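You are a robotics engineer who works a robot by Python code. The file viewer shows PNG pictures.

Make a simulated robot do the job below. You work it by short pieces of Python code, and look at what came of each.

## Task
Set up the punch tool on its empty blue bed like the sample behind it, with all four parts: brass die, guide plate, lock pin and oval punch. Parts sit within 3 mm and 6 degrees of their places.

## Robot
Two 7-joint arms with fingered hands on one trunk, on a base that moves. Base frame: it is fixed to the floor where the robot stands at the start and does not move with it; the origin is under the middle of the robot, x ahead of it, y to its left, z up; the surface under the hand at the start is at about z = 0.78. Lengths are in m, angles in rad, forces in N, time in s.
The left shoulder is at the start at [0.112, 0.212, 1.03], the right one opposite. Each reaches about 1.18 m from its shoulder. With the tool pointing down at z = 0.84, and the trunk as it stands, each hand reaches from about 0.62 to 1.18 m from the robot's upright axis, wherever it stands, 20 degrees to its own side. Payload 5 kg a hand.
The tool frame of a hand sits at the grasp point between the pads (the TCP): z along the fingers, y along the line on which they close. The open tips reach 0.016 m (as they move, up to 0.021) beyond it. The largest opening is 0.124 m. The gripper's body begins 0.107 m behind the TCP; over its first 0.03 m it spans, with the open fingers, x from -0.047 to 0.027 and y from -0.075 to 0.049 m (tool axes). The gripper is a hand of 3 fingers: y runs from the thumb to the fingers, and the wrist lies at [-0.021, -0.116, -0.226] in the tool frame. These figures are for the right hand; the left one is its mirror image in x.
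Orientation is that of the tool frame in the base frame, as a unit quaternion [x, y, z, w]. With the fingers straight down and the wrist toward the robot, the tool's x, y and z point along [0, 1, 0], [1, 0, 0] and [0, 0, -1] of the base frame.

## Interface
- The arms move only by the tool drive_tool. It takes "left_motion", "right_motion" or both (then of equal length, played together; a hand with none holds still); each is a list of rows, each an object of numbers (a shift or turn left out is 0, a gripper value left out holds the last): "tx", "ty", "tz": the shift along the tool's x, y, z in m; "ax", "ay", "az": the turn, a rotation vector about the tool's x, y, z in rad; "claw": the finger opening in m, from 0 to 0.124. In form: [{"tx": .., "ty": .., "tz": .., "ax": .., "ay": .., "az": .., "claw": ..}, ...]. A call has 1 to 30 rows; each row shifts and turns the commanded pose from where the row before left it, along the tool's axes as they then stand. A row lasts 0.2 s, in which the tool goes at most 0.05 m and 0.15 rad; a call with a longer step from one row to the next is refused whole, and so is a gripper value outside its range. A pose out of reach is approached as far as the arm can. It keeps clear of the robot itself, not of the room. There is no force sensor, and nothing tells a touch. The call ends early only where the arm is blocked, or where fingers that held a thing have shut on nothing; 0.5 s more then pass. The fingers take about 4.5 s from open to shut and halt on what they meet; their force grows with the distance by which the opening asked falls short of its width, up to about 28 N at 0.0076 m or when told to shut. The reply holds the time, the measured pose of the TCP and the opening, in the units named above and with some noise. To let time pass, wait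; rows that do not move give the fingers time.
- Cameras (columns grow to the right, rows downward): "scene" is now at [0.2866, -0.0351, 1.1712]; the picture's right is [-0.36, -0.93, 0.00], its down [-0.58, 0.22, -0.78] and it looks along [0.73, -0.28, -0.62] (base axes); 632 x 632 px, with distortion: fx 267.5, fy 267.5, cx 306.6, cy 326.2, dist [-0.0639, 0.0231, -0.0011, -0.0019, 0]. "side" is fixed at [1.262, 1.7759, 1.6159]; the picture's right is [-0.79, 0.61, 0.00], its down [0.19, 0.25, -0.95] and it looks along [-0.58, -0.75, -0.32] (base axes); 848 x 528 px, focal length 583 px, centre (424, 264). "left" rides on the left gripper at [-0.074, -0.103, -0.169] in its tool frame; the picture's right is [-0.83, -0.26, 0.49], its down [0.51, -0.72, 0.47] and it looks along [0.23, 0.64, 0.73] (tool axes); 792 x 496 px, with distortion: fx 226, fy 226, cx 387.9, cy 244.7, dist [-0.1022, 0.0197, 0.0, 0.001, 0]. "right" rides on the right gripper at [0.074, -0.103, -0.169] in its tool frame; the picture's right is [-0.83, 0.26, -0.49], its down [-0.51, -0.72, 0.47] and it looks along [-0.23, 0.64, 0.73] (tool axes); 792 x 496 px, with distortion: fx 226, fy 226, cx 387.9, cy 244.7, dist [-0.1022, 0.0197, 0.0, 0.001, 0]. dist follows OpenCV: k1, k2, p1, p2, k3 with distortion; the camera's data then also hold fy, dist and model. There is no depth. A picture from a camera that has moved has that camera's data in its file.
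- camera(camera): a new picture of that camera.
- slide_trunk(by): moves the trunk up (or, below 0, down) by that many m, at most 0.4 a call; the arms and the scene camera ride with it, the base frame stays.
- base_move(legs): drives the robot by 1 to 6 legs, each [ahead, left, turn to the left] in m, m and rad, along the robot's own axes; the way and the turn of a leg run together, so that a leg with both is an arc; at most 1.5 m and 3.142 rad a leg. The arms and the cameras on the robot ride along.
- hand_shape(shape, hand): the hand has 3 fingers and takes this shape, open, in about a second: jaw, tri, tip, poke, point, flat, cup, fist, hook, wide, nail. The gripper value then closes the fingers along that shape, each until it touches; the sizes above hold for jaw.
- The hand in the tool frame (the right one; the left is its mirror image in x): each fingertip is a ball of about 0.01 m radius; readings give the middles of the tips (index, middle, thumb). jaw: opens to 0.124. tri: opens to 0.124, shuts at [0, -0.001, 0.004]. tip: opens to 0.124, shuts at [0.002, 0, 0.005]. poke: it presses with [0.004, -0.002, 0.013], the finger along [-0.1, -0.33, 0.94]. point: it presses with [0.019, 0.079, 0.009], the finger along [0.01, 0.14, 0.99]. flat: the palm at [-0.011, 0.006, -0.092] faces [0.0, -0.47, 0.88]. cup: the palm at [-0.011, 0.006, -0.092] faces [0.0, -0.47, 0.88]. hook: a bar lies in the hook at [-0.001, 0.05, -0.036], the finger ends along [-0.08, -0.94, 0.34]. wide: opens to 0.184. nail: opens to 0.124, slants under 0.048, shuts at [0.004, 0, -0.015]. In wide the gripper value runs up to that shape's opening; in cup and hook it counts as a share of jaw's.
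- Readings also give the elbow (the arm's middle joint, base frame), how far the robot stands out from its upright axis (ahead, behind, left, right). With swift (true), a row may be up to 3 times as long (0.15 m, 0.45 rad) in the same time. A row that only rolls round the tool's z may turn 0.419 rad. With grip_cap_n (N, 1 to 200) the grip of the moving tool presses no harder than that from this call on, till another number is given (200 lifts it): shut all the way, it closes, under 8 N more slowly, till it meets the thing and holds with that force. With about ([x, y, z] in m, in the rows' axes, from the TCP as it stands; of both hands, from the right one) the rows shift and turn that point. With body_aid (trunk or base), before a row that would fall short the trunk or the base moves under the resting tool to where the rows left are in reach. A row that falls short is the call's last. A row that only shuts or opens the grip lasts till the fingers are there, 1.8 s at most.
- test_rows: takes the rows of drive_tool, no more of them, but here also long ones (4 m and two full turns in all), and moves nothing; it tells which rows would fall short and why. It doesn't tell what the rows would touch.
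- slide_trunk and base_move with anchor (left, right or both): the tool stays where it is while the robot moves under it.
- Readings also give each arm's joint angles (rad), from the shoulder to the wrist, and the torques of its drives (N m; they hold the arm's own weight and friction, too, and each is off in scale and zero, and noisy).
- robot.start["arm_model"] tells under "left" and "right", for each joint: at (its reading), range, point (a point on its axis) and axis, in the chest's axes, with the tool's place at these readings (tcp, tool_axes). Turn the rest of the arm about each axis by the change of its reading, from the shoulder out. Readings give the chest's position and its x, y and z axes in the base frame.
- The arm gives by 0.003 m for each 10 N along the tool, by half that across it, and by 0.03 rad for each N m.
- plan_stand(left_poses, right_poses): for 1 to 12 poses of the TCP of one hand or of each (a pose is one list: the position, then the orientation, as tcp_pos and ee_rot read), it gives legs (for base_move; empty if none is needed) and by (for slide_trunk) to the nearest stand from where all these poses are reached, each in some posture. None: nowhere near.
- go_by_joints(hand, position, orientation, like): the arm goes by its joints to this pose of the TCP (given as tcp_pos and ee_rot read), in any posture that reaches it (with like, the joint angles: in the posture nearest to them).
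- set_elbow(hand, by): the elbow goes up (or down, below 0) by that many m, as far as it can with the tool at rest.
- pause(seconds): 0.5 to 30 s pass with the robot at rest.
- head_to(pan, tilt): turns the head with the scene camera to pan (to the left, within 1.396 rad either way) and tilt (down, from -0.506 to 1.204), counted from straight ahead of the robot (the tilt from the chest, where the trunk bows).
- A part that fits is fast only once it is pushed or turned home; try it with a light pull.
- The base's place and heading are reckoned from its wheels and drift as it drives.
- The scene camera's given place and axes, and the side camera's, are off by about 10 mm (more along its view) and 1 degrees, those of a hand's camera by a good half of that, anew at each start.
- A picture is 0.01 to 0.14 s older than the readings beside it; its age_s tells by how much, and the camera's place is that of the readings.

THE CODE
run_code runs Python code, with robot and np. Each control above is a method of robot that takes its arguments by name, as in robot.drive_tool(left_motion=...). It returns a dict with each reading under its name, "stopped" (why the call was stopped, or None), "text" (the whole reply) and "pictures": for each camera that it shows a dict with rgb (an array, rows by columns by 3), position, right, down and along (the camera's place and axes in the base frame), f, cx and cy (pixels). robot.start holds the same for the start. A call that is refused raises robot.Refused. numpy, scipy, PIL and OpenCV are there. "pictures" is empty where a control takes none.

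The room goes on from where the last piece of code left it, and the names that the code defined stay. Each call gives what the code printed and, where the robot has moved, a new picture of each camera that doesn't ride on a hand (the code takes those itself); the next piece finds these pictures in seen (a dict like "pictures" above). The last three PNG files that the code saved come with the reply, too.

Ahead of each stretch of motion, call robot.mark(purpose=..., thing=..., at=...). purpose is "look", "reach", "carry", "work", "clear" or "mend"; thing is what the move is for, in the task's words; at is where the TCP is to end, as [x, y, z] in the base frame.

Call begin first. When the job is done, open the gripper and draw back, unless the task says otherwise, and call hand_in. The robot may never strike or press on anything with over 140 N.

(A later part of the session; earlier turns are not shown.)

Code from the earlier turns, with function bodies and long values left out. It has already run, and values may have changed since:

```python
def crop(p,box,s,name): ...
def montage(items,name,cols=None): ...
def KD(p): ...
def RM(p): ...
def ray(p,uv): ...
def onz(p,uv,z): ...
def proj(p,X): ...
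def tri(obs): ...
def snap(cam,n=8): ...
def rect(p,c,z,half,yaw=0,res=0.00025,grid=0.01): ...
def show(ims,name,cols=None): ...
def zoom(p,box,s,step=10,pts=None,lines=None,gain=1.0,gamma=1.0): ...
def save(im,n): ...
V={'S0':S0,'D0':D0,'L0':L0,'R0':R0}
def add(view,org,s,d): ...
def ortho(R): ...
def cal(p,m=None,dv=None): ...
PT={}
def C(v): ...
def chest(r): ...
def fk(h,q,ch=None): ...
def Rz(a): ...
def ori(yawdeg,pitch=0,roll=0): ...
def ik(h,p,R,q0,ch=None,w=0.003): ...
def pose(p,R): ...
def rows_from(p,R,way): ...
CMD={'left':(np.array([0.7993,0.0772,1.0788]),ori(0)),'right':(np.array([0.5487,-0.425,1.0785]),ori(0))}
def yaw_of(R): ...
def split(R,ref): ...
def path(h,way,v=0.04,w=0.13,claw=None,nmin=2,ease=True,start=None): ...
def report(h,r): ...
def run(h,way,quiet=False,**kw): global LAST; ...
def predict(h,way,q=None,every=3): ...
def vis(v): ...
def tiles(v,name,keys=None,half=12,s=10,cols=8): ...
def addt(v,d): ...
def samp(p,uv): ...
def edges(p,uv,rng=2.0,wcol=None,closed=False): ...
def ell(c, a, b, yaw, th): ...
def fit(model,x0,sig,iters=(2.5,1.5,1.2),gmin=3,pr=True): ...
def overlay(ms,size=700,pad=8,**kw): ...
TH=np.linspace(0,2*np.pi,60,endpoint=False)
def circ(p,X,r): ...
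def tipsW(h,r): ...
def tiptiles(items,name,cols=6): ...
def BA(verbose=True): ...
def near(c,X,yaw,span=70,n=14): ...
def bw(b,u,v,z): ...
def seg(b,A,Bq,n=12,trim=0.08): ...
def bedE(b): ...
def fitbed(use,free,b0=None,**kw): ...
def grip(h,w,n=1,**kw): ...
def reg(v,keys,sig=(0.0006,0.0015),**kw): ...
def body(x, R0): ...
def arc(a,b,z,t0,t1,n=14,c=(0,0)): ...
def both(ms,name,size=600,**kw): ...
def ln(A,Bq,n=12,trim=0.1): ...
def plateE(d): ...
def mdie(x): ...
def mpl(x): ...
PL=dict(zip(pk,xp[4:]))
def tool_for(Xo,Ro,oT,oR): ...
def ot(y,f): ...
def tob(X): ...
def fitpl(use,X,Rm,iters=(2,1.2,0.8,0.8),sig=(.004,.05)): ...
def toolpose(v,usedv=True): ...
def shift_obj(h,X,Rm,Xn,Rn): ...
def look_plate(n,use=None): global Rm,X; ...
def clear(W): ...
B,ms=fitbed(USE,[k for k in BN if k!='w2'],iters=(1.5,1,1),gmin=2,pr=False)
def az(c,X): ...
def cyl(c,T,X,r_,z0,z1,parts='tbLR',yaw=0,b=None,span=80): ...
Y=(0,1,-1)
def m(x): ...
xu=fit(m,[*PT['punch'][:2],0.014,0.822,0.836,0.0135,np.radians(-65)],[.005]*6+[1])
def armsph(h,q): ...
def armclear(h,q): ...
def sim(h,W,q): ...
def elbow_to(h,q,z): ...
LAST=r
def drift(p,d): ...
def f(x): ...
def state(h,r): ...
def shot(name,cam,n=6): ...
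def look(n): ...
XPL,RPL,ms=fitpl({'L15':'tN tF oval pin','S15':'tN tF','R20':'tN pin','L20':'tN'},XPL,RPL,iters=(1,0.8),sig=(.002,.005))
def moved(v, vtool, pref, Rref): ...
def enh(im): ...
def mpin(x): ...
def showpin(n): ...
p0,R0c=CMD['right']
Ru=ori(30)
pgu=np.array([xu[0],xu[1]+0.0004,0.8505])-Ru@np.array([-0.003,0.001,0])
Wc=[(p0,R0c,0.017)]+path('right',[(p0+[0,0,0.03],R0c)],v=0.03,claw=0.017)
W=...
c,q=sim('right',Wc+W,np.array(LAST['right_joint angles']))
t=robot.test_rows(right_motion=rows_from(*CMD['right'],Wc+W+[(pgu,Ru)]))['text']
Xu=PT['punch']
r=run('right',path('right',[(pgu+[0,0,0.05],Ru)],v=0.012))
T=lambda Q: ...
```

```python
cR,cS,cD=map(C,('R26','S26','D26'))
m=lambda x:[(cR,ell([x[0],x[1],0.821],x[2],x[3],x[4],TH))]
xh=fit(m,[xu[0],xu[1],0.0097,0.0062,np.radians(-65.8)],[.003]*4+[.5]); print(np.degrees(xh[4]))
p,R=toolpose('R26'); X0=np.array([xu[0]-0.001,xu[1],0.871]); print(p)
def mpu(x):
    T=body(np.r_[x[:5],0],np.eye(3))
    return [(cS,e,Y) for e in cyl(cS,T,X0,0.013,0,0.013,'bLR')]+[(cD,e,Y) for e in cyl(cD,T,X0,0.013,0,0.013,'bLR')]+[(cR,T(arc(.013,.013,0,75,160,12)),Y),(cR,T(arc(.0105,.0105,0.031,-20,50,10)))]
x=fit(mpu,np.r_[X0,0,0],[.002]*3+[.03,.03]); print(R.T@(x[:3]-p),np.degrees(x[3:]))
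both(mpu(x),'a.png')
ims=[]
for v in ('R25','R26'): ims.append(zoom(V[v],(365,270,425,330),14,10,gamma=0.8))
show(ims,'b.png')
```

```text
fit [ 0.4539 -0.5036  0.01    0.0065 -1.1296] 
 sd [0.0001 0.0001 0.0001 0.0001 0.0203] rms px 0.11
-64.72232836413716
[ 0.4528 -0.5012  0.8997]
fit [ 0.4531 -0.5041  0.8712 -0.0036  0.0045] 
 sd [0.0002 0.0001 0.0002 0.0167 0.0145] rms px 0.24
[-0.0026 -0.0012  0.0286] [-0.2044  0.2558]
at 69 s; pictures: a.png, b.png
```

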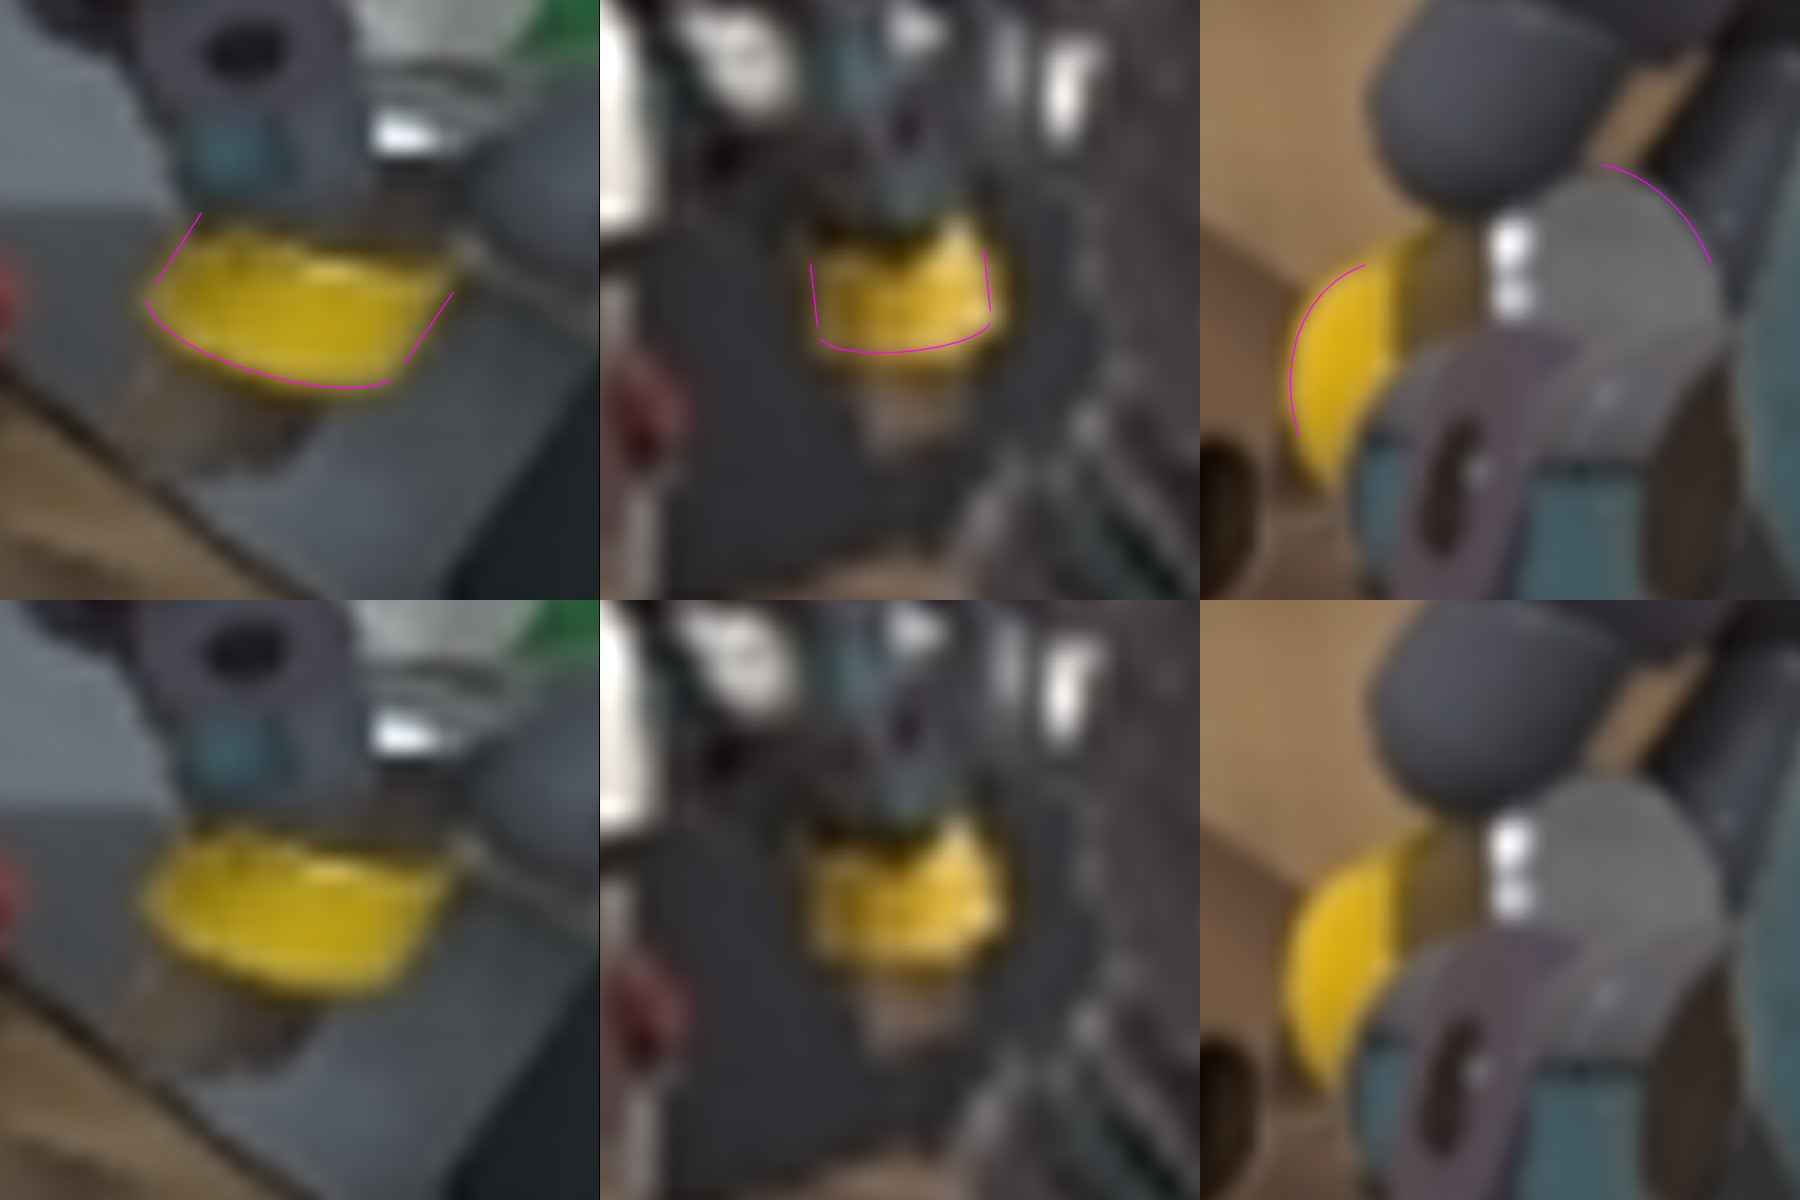

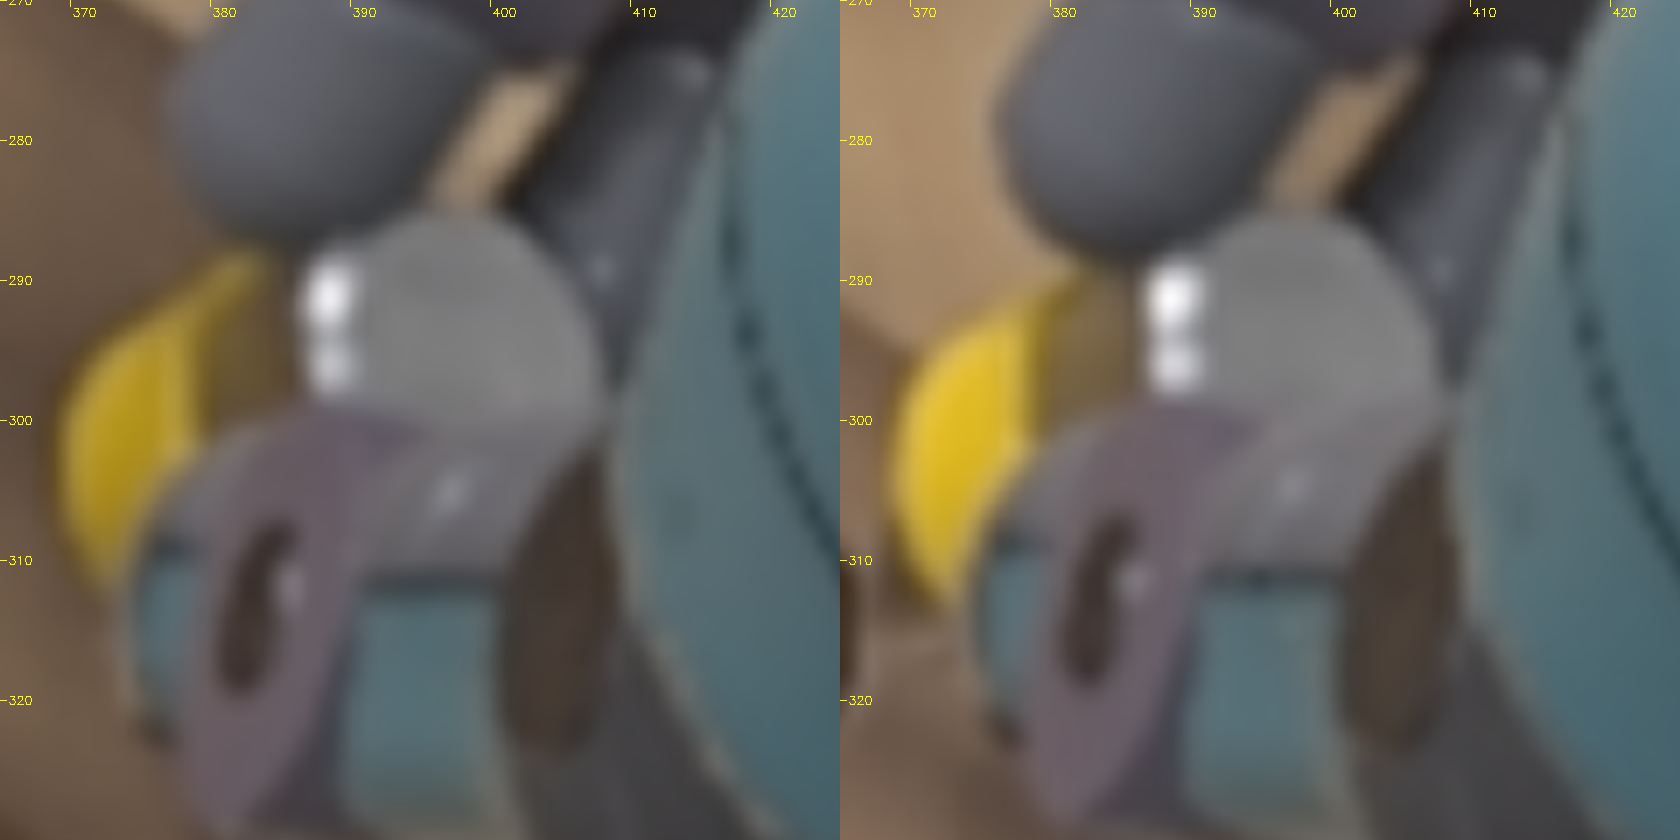

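```python
puT=R.T@(x[:3]-p); puR=R.T@Rz(np.radians(-65.6))
TP=body(np.r_[XPL,0,0,0],RPL); oval=TP([PL['uo'],0,0]); print(tob(oval))
YT=np.degrees(B['yaw'])-0.2
pt,Rt=tool_for(oval+[0,0,0.03],Rz(np.radians(YT)),puT,puR); Rt=ori(yaw_of(Rt)); print(pt,yaw_of(Rt))
W=path('right',[([0.41,-0.475,0.91],ori(32)),([0.38,-0.40,0.915],ori(38)),([0.40,-0.28,0.92],ori(48)),([0.53,-0.135,0.925],ori(64)),([pt[0]-0.012,pt[1]-0.008,0.912],Rt)])
Wf=W+[(pt,Rt),(pt-[0,0,0.03],Rt)]
c,q=sim('right',Wf,np.array(LAST['right_joint angles'])); print(len(W),c,clear(Wf),[int(1e3*armclear('right',elbow_to('right',q,z))) for z in (0.9,1.0,1.05,1.1,1.2)])
t=robot.test_rows(right_motion=rows_from(*CMD['right'],Wf))['text']; print(t); assert 'every row' in t and clear(W).min()>15 and c.min()>30
r=run('right',W); print('arm clearance',armclear('right',r['right_joint angles']))
def showpu(n,pad=8):
    global p,R
    look(n); p,R=toolpose(f'R{n}'); T=body(np.r_[p+R@puT,0,0,0],R@puR); y=np.degrees(np.arctan2((R@puR)[1,0],(R@puR)[0,0])); print('collar',tob(T([0,0,0])),'yaw',y)
    both([(c,e) for c in map(C,(f'L{n}',f'S{n}',f'R{n}')) for e in cyl(c,T,p,0.013,0,0.013,'nbLR',y)+cyl(c,T,p,0.009,-0.018,0,'bLR',y,0.0055)+[TP(plateE(PL)['oval'])]],'a.png',660,pad=pad,gamma=0.8)
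showpu(27)
```

```text
[ 0.0332 -0.0007  0.8241]
[ 0.7212 -0.0425  0.8827] 74.17393067699543
19 [186. 196. 198. 193. 179. 163. 148. 135. 119. 104.  95.  92.  90.  73.  55.  49.  46.  50.  55.  64.  67.] [ 28.  40.  43.  46.  64.  91. 107. 106. 108. 100.  85.  67.  70.  93. 125. 153. 177. 191. 197. 208. 204.] [69, 56, 52, 57, 88]
every row is in reach
right fingertips at the last pose, as now bent (base frame): [[0.716, -0.03, 0.848], [0.741, -0.034, 0.848], [0.717, -0.061, 0.85]]
right t 73.6 stopped None pos [ 0.7088 -0.0504  0.9136] err mm [-0.5  0.1  1.6] rot err deg [ 0.24  0.08 -0.16] w 0.0108
  tips [[0.009, 0.0122, 0.006], [-0.0163, 0.0154, 0.0048], [0.0009, -0.0184, 0.0034]] elbow [0.3211, -0.3289, 0.9618] chest [0.0168, 0.2579, 1.0438]
  q [1.948, 0.958, -0.887, 1.552, 1.824, -1.515, -0.716] tau [45.35, 4.18, 23.87, 3.01, 0.83, 0.69, 0.33]
arm clearance 0.05582925087930252
L27 dv [-0.8   0.06 -0.05 -0.53 -0.3  -1.09] rms 0.17
S27 dv [ 0.32  0.2   0.79 -0.89 -0.12 -0.59] rms 0.15
R27 dv [-1.54  0.64 -0.43  0.33 -0.88 -2.26] rms 0.2
collar [ 0.0245 -0.0115  0.8841] yaw -21.43741251254953
at 74 s; pictures: scene, side, a.png
```

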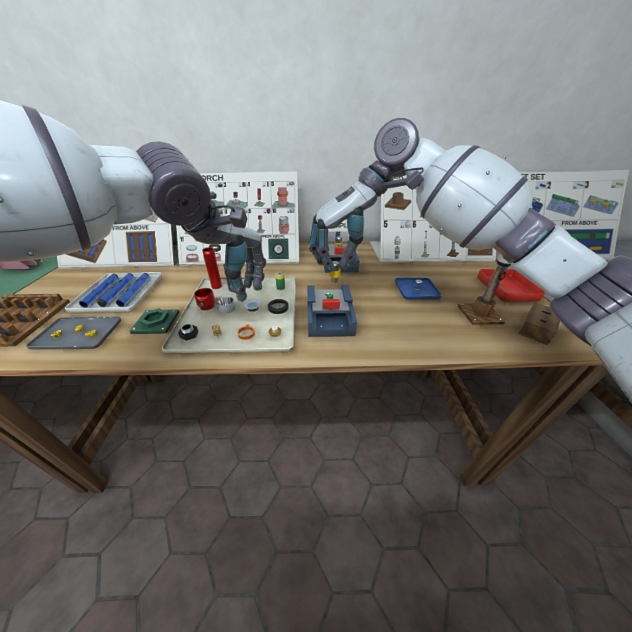

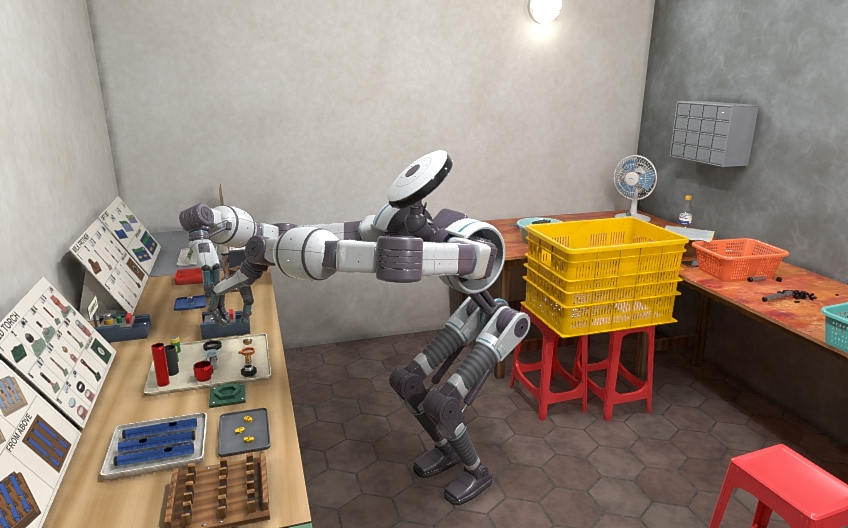

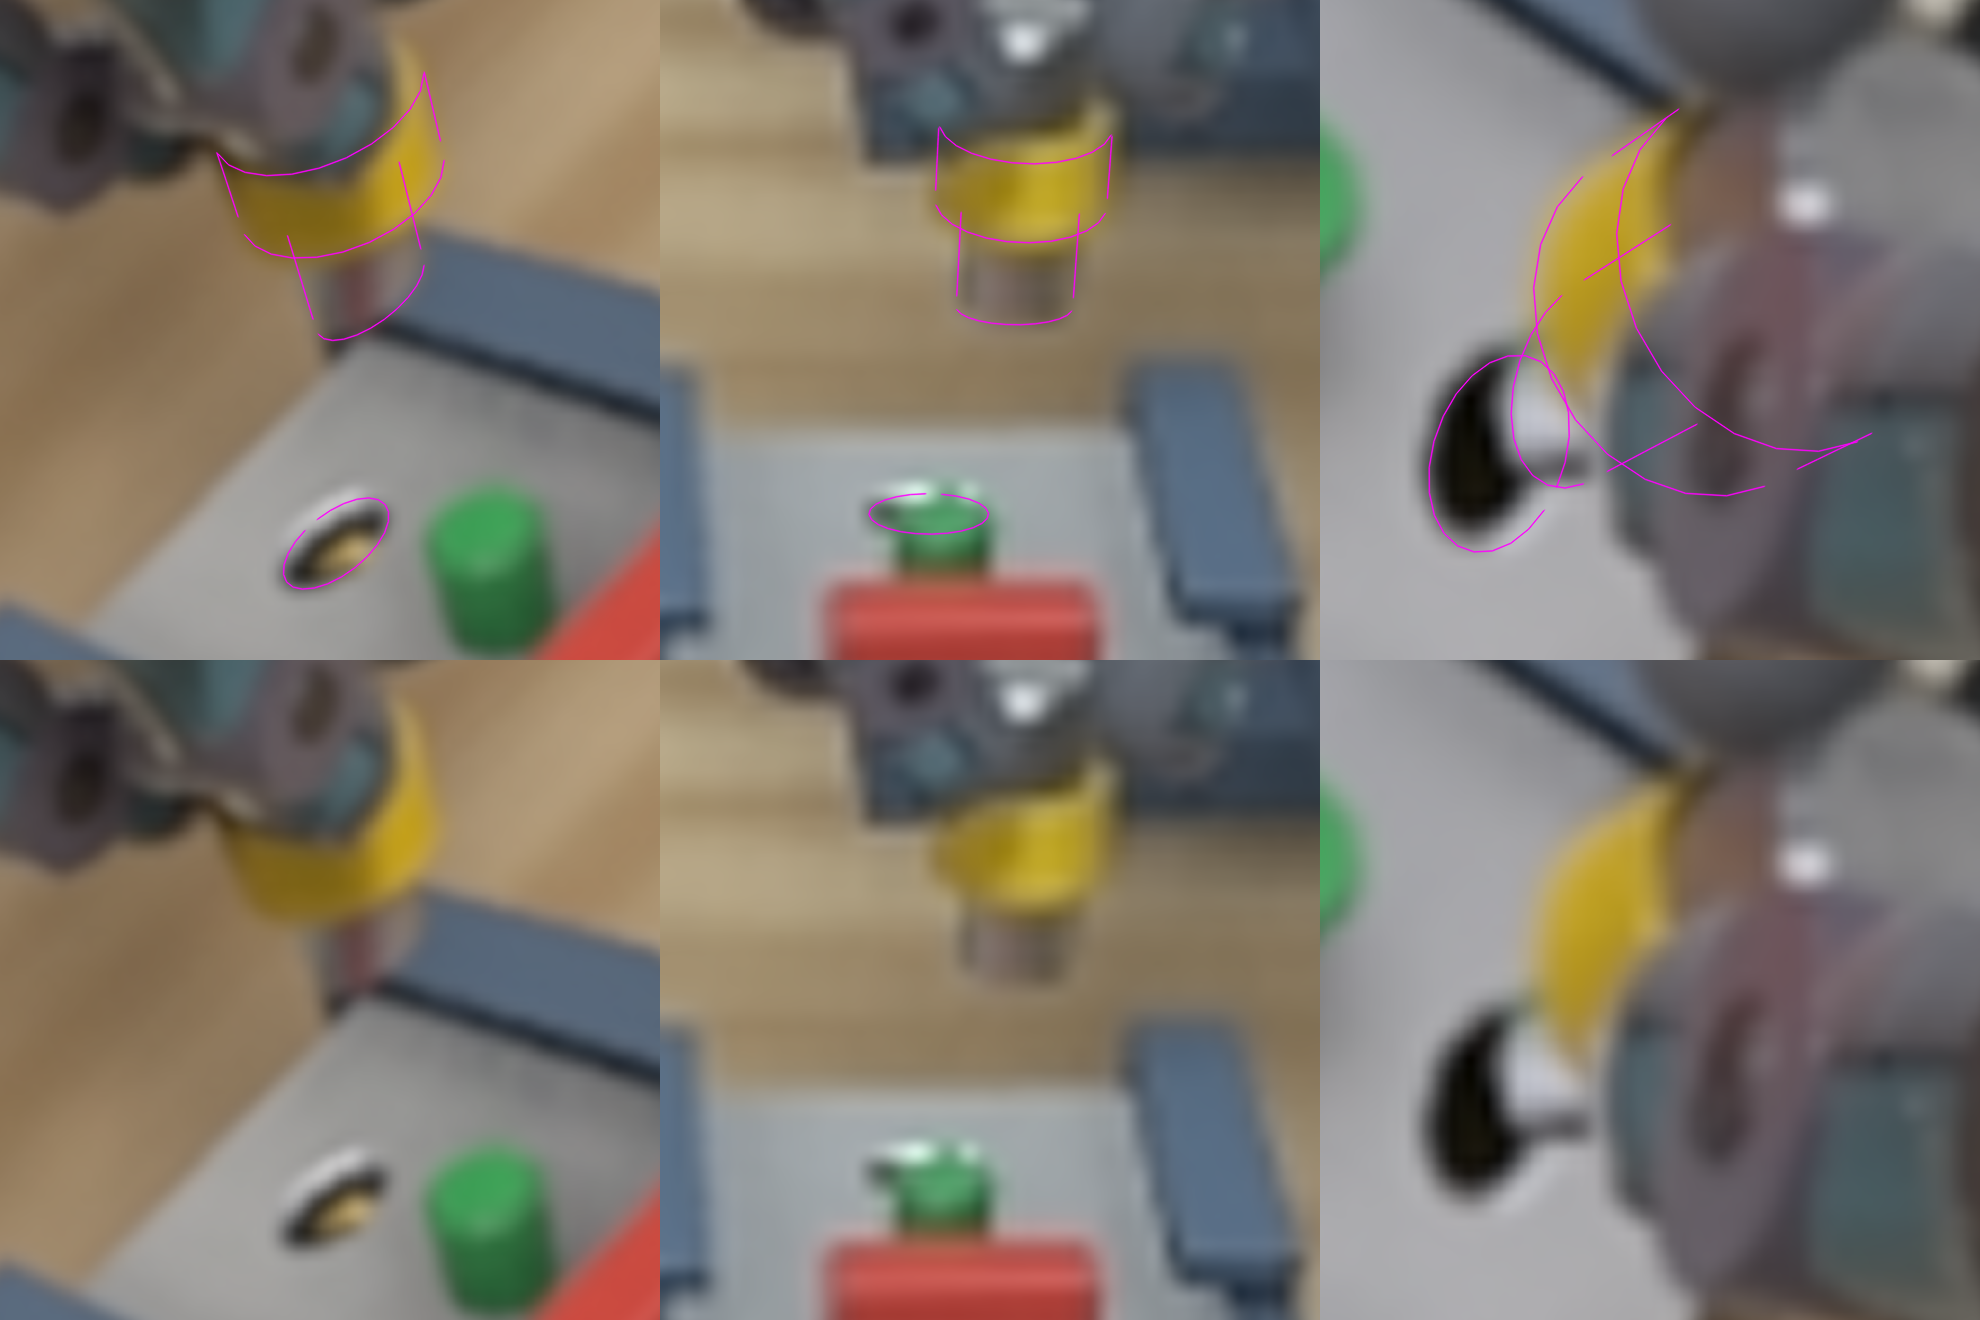

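```python
cL,cS,cR=map(C,('L27','S27','R27')); c26=moved('S26','R26',p,R); X0=p+R@puT; R0u=R@puR; y0=np.degrees(np.arctan2(R0u[1,0],R0u[0,0]))
def mpu(x):
    T=body(x[:6],Rz(np.radians(y0))); a,b,Ln=x[6],x[6]-0.0035,x[7]; y=y0+np.degrees(x[5])
    return [(c,e,Y) for c in (cS,cL) for e in cyl(c,T,X0,0.013,0.0005,0.012,'bLR',y)]+[(cR,T(arc(.013,.013,0.0005,135,215,12)),Y),(cR,T(arc(.0105,.0105,0.031,46,116,10)))]\
     +[(c,e) for c in (cS,cL) for e in cyl(c,T,X0,a,-Ln+0.001,-0.009,'LR',y,b)+cyl(c,T,X0,a-.0005,-Ln,0,'b',y,b-.0005)]+[(cR,T(arc(a-.0005,b-.0005,-Ln,175,245,10)))]
x=fit(mpu,np.r_[X0,0,0,0,0.009,0.018],[.002]*3+[.02,.02,.2,.001,.002],iters=(1.2,1,0.8),gmin=2); print(R.T@(x[:3]-p),puT,np.degrees(x[3:6]),tob(x[:3]))
both(mpu(x),'a.png',660,pad=4)
T=body(x[:6],Rz(np.radians(y0))); q=proj(cL,T([0,0,-0.013]))[0]; bx=(q[0]-14,q[1]-14,q[0]+14.001,q[1]+14.001)
g=V['L27']['f32'][100:300,520:700].mean()/V['L24']['f32'][100:300,520:700].mean()
dif={'rgb':None,'f32':np.clip(128+3*(V['L27']['f32']-V['L24']['f32']*g),0,255)}
show([enh(zoom(V['L27'],bx,24,5)),enh(zoom(V['L24'],bx,24,5)),zoom(dif,bx,24,5)],'b.png')
```

```text
fit [ 0.7114 -0.0511  0.8835  0.0022  0.0411 -0.2009  0.0082  0.0179] 
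 sd [0.0001 0.0001 0.0002 0.008  0.009  0.0649 0.0002 0.0003] rms px 0.31
[-0.0026 -0.0011  0.0292] [-0.0026 -0.0012  0.0286] [  0.1265   2.3565 -11.508 ] [ 0.0244 -0.0114  0.8835]
at 74 s; pictures: a.png
```

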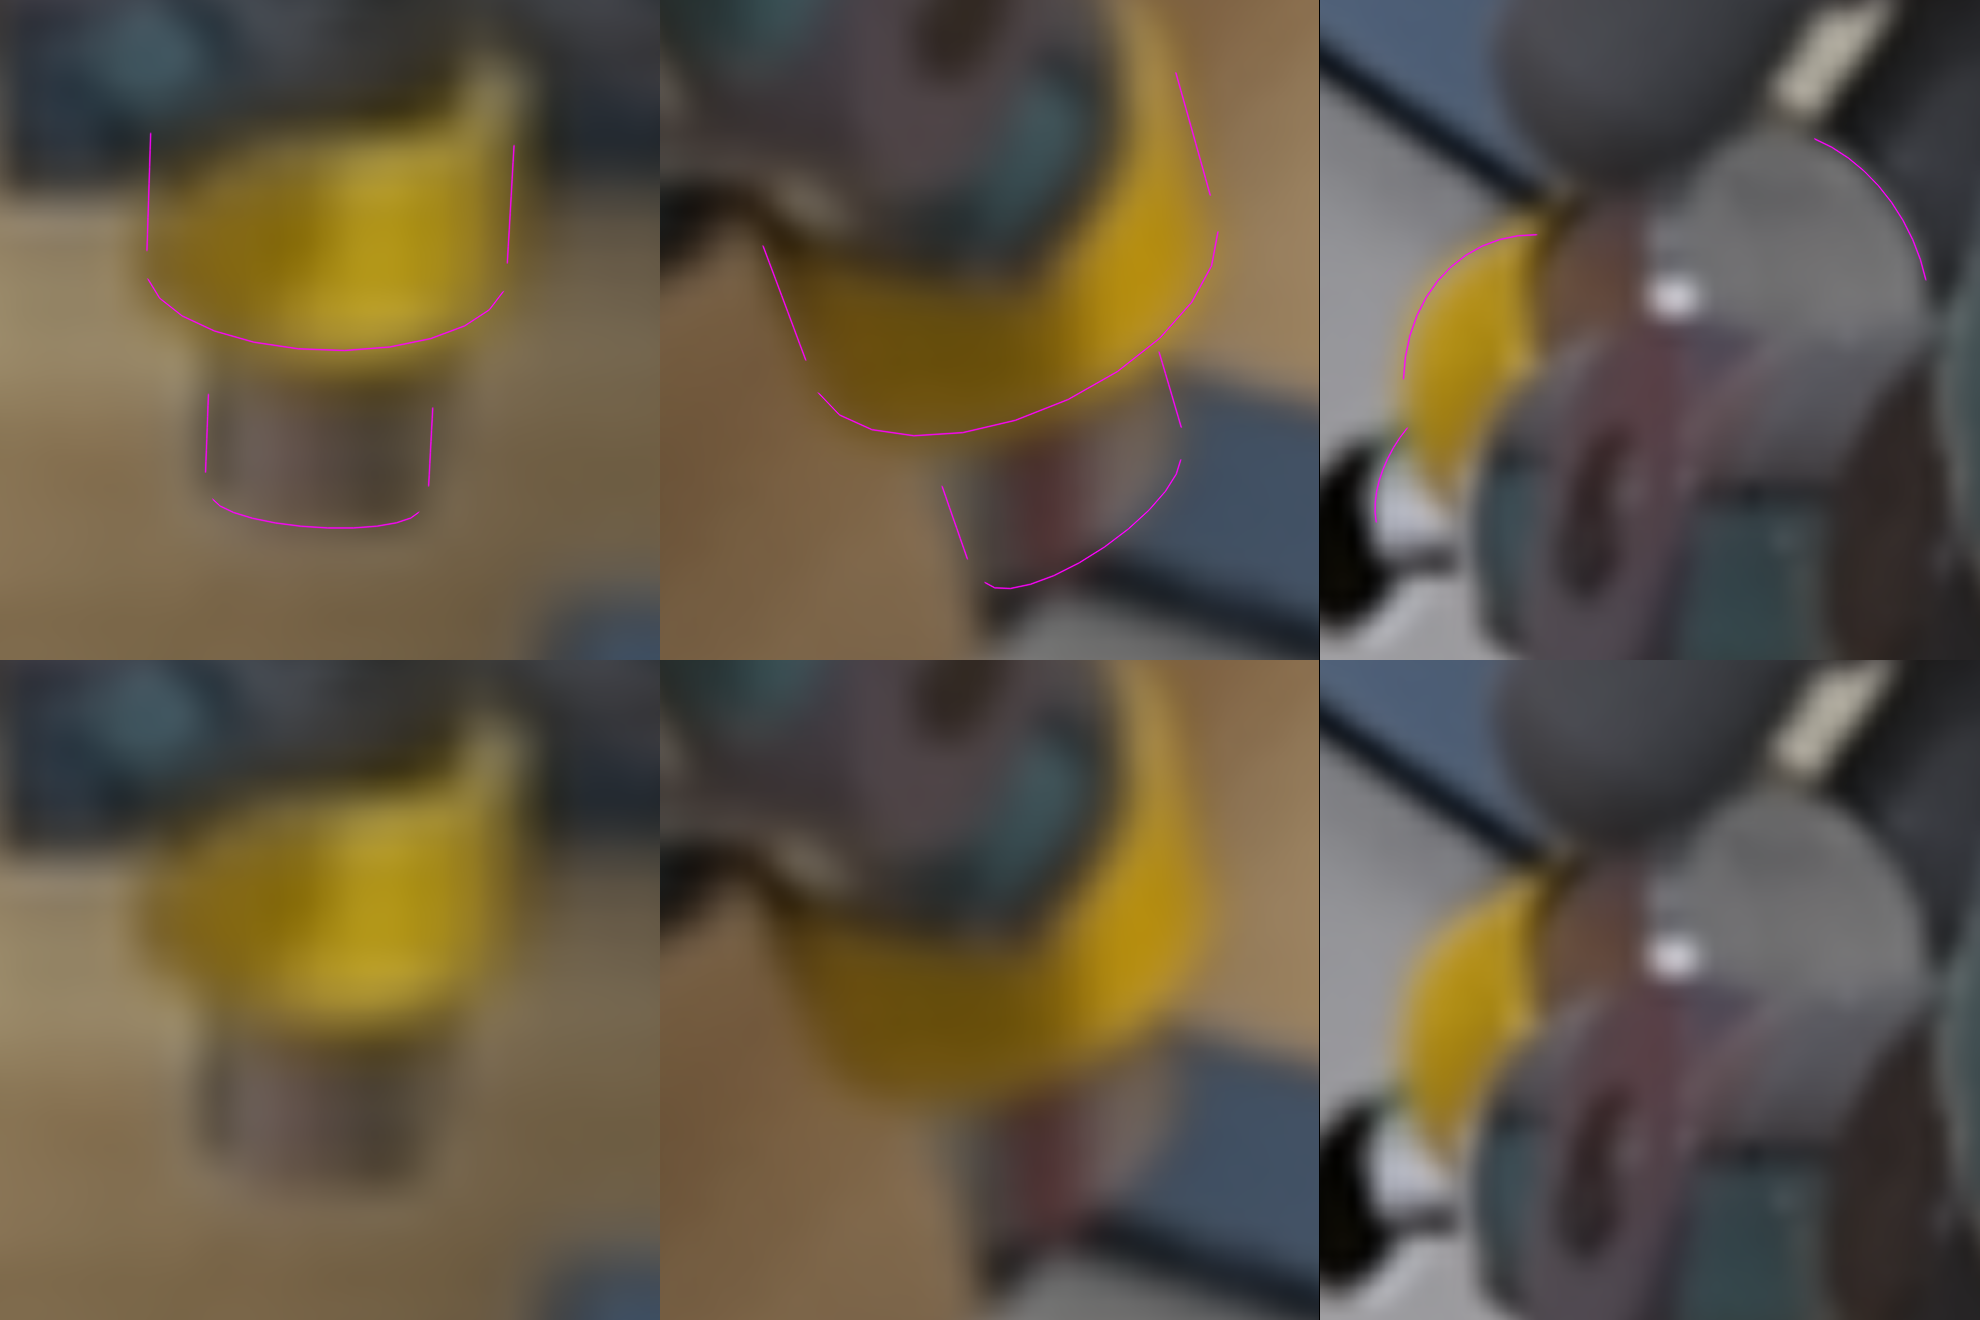

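View /workdir/runs/start0/b.png

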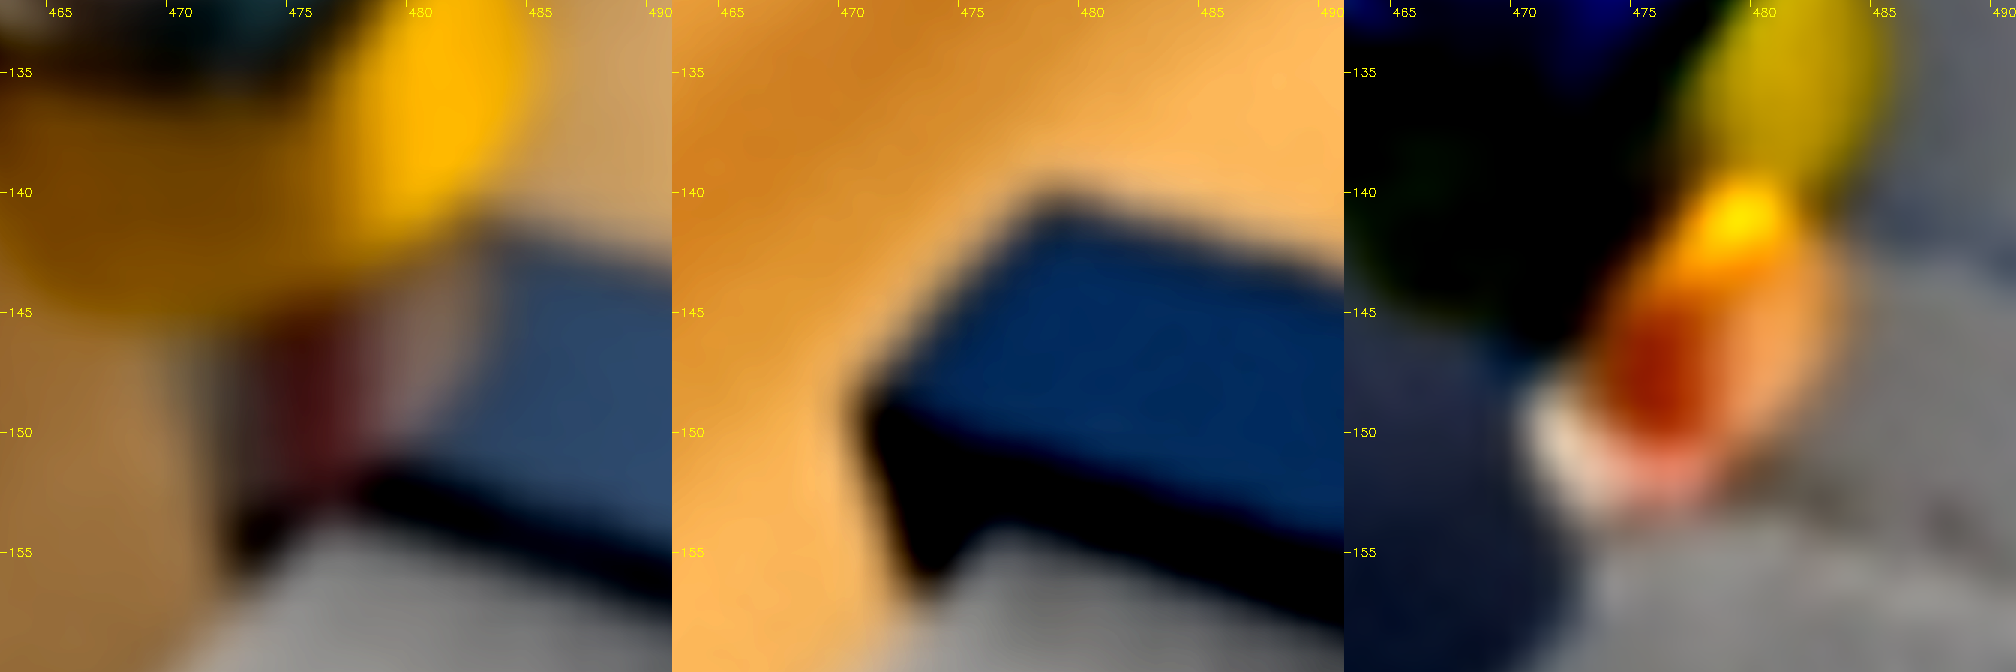

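```python
Xc=x[:3].copy(); p0,R0c=CMD['right']; goal=bw(B,0.033,-0.0005,0.8242+0.012+0.018)
tg=p0+goal-Xc+[0,0,0.001]
r=run('right',path('right',[(tg+[-0.002,-0.0015,0.012],R0c),(tg,R0c)],v=0.015))
showpu(28,6)
```

```text
right t 74.9 stopped None pos [ 0.7224 -0.0425  0.8848] err mm [1.2 1.  1.1] rot err deg [ 0.23 -0.03 -0.16] w 0.0116
  tips [[0.0079, 0.0122, 0.0047], [-0.0149, 0.0149, 0.0053], [0.0009, -0.0184, 0.0034]] elbow [0.3278, -0.3237, 0.9558] chest [0.0168, 0.2579, 1.0434]
  q [1.927, 0.944, -0.916, 1.532, 1.808, -1.471, -0.742] tau [46.91, 4.22, 24.61, 2.93, 0.87, 0.69, 0.29]
L28 dv [-0.73  0.01  0.   -0.4  -0.24 -0.92] rms 0.16
S28 dv [ 0.37  0.11  0.55 -0.9  -0.11 -0.7 ] rms 0.14
R28 dv [-0.43  1.19  0.11  0.76  0.34 -0.41] rms 0.19
collar [ 0.0339 -0.0005  0.8549] yaw -21.46037558089212
at 75 s; pictures: scene, side, a.png
```

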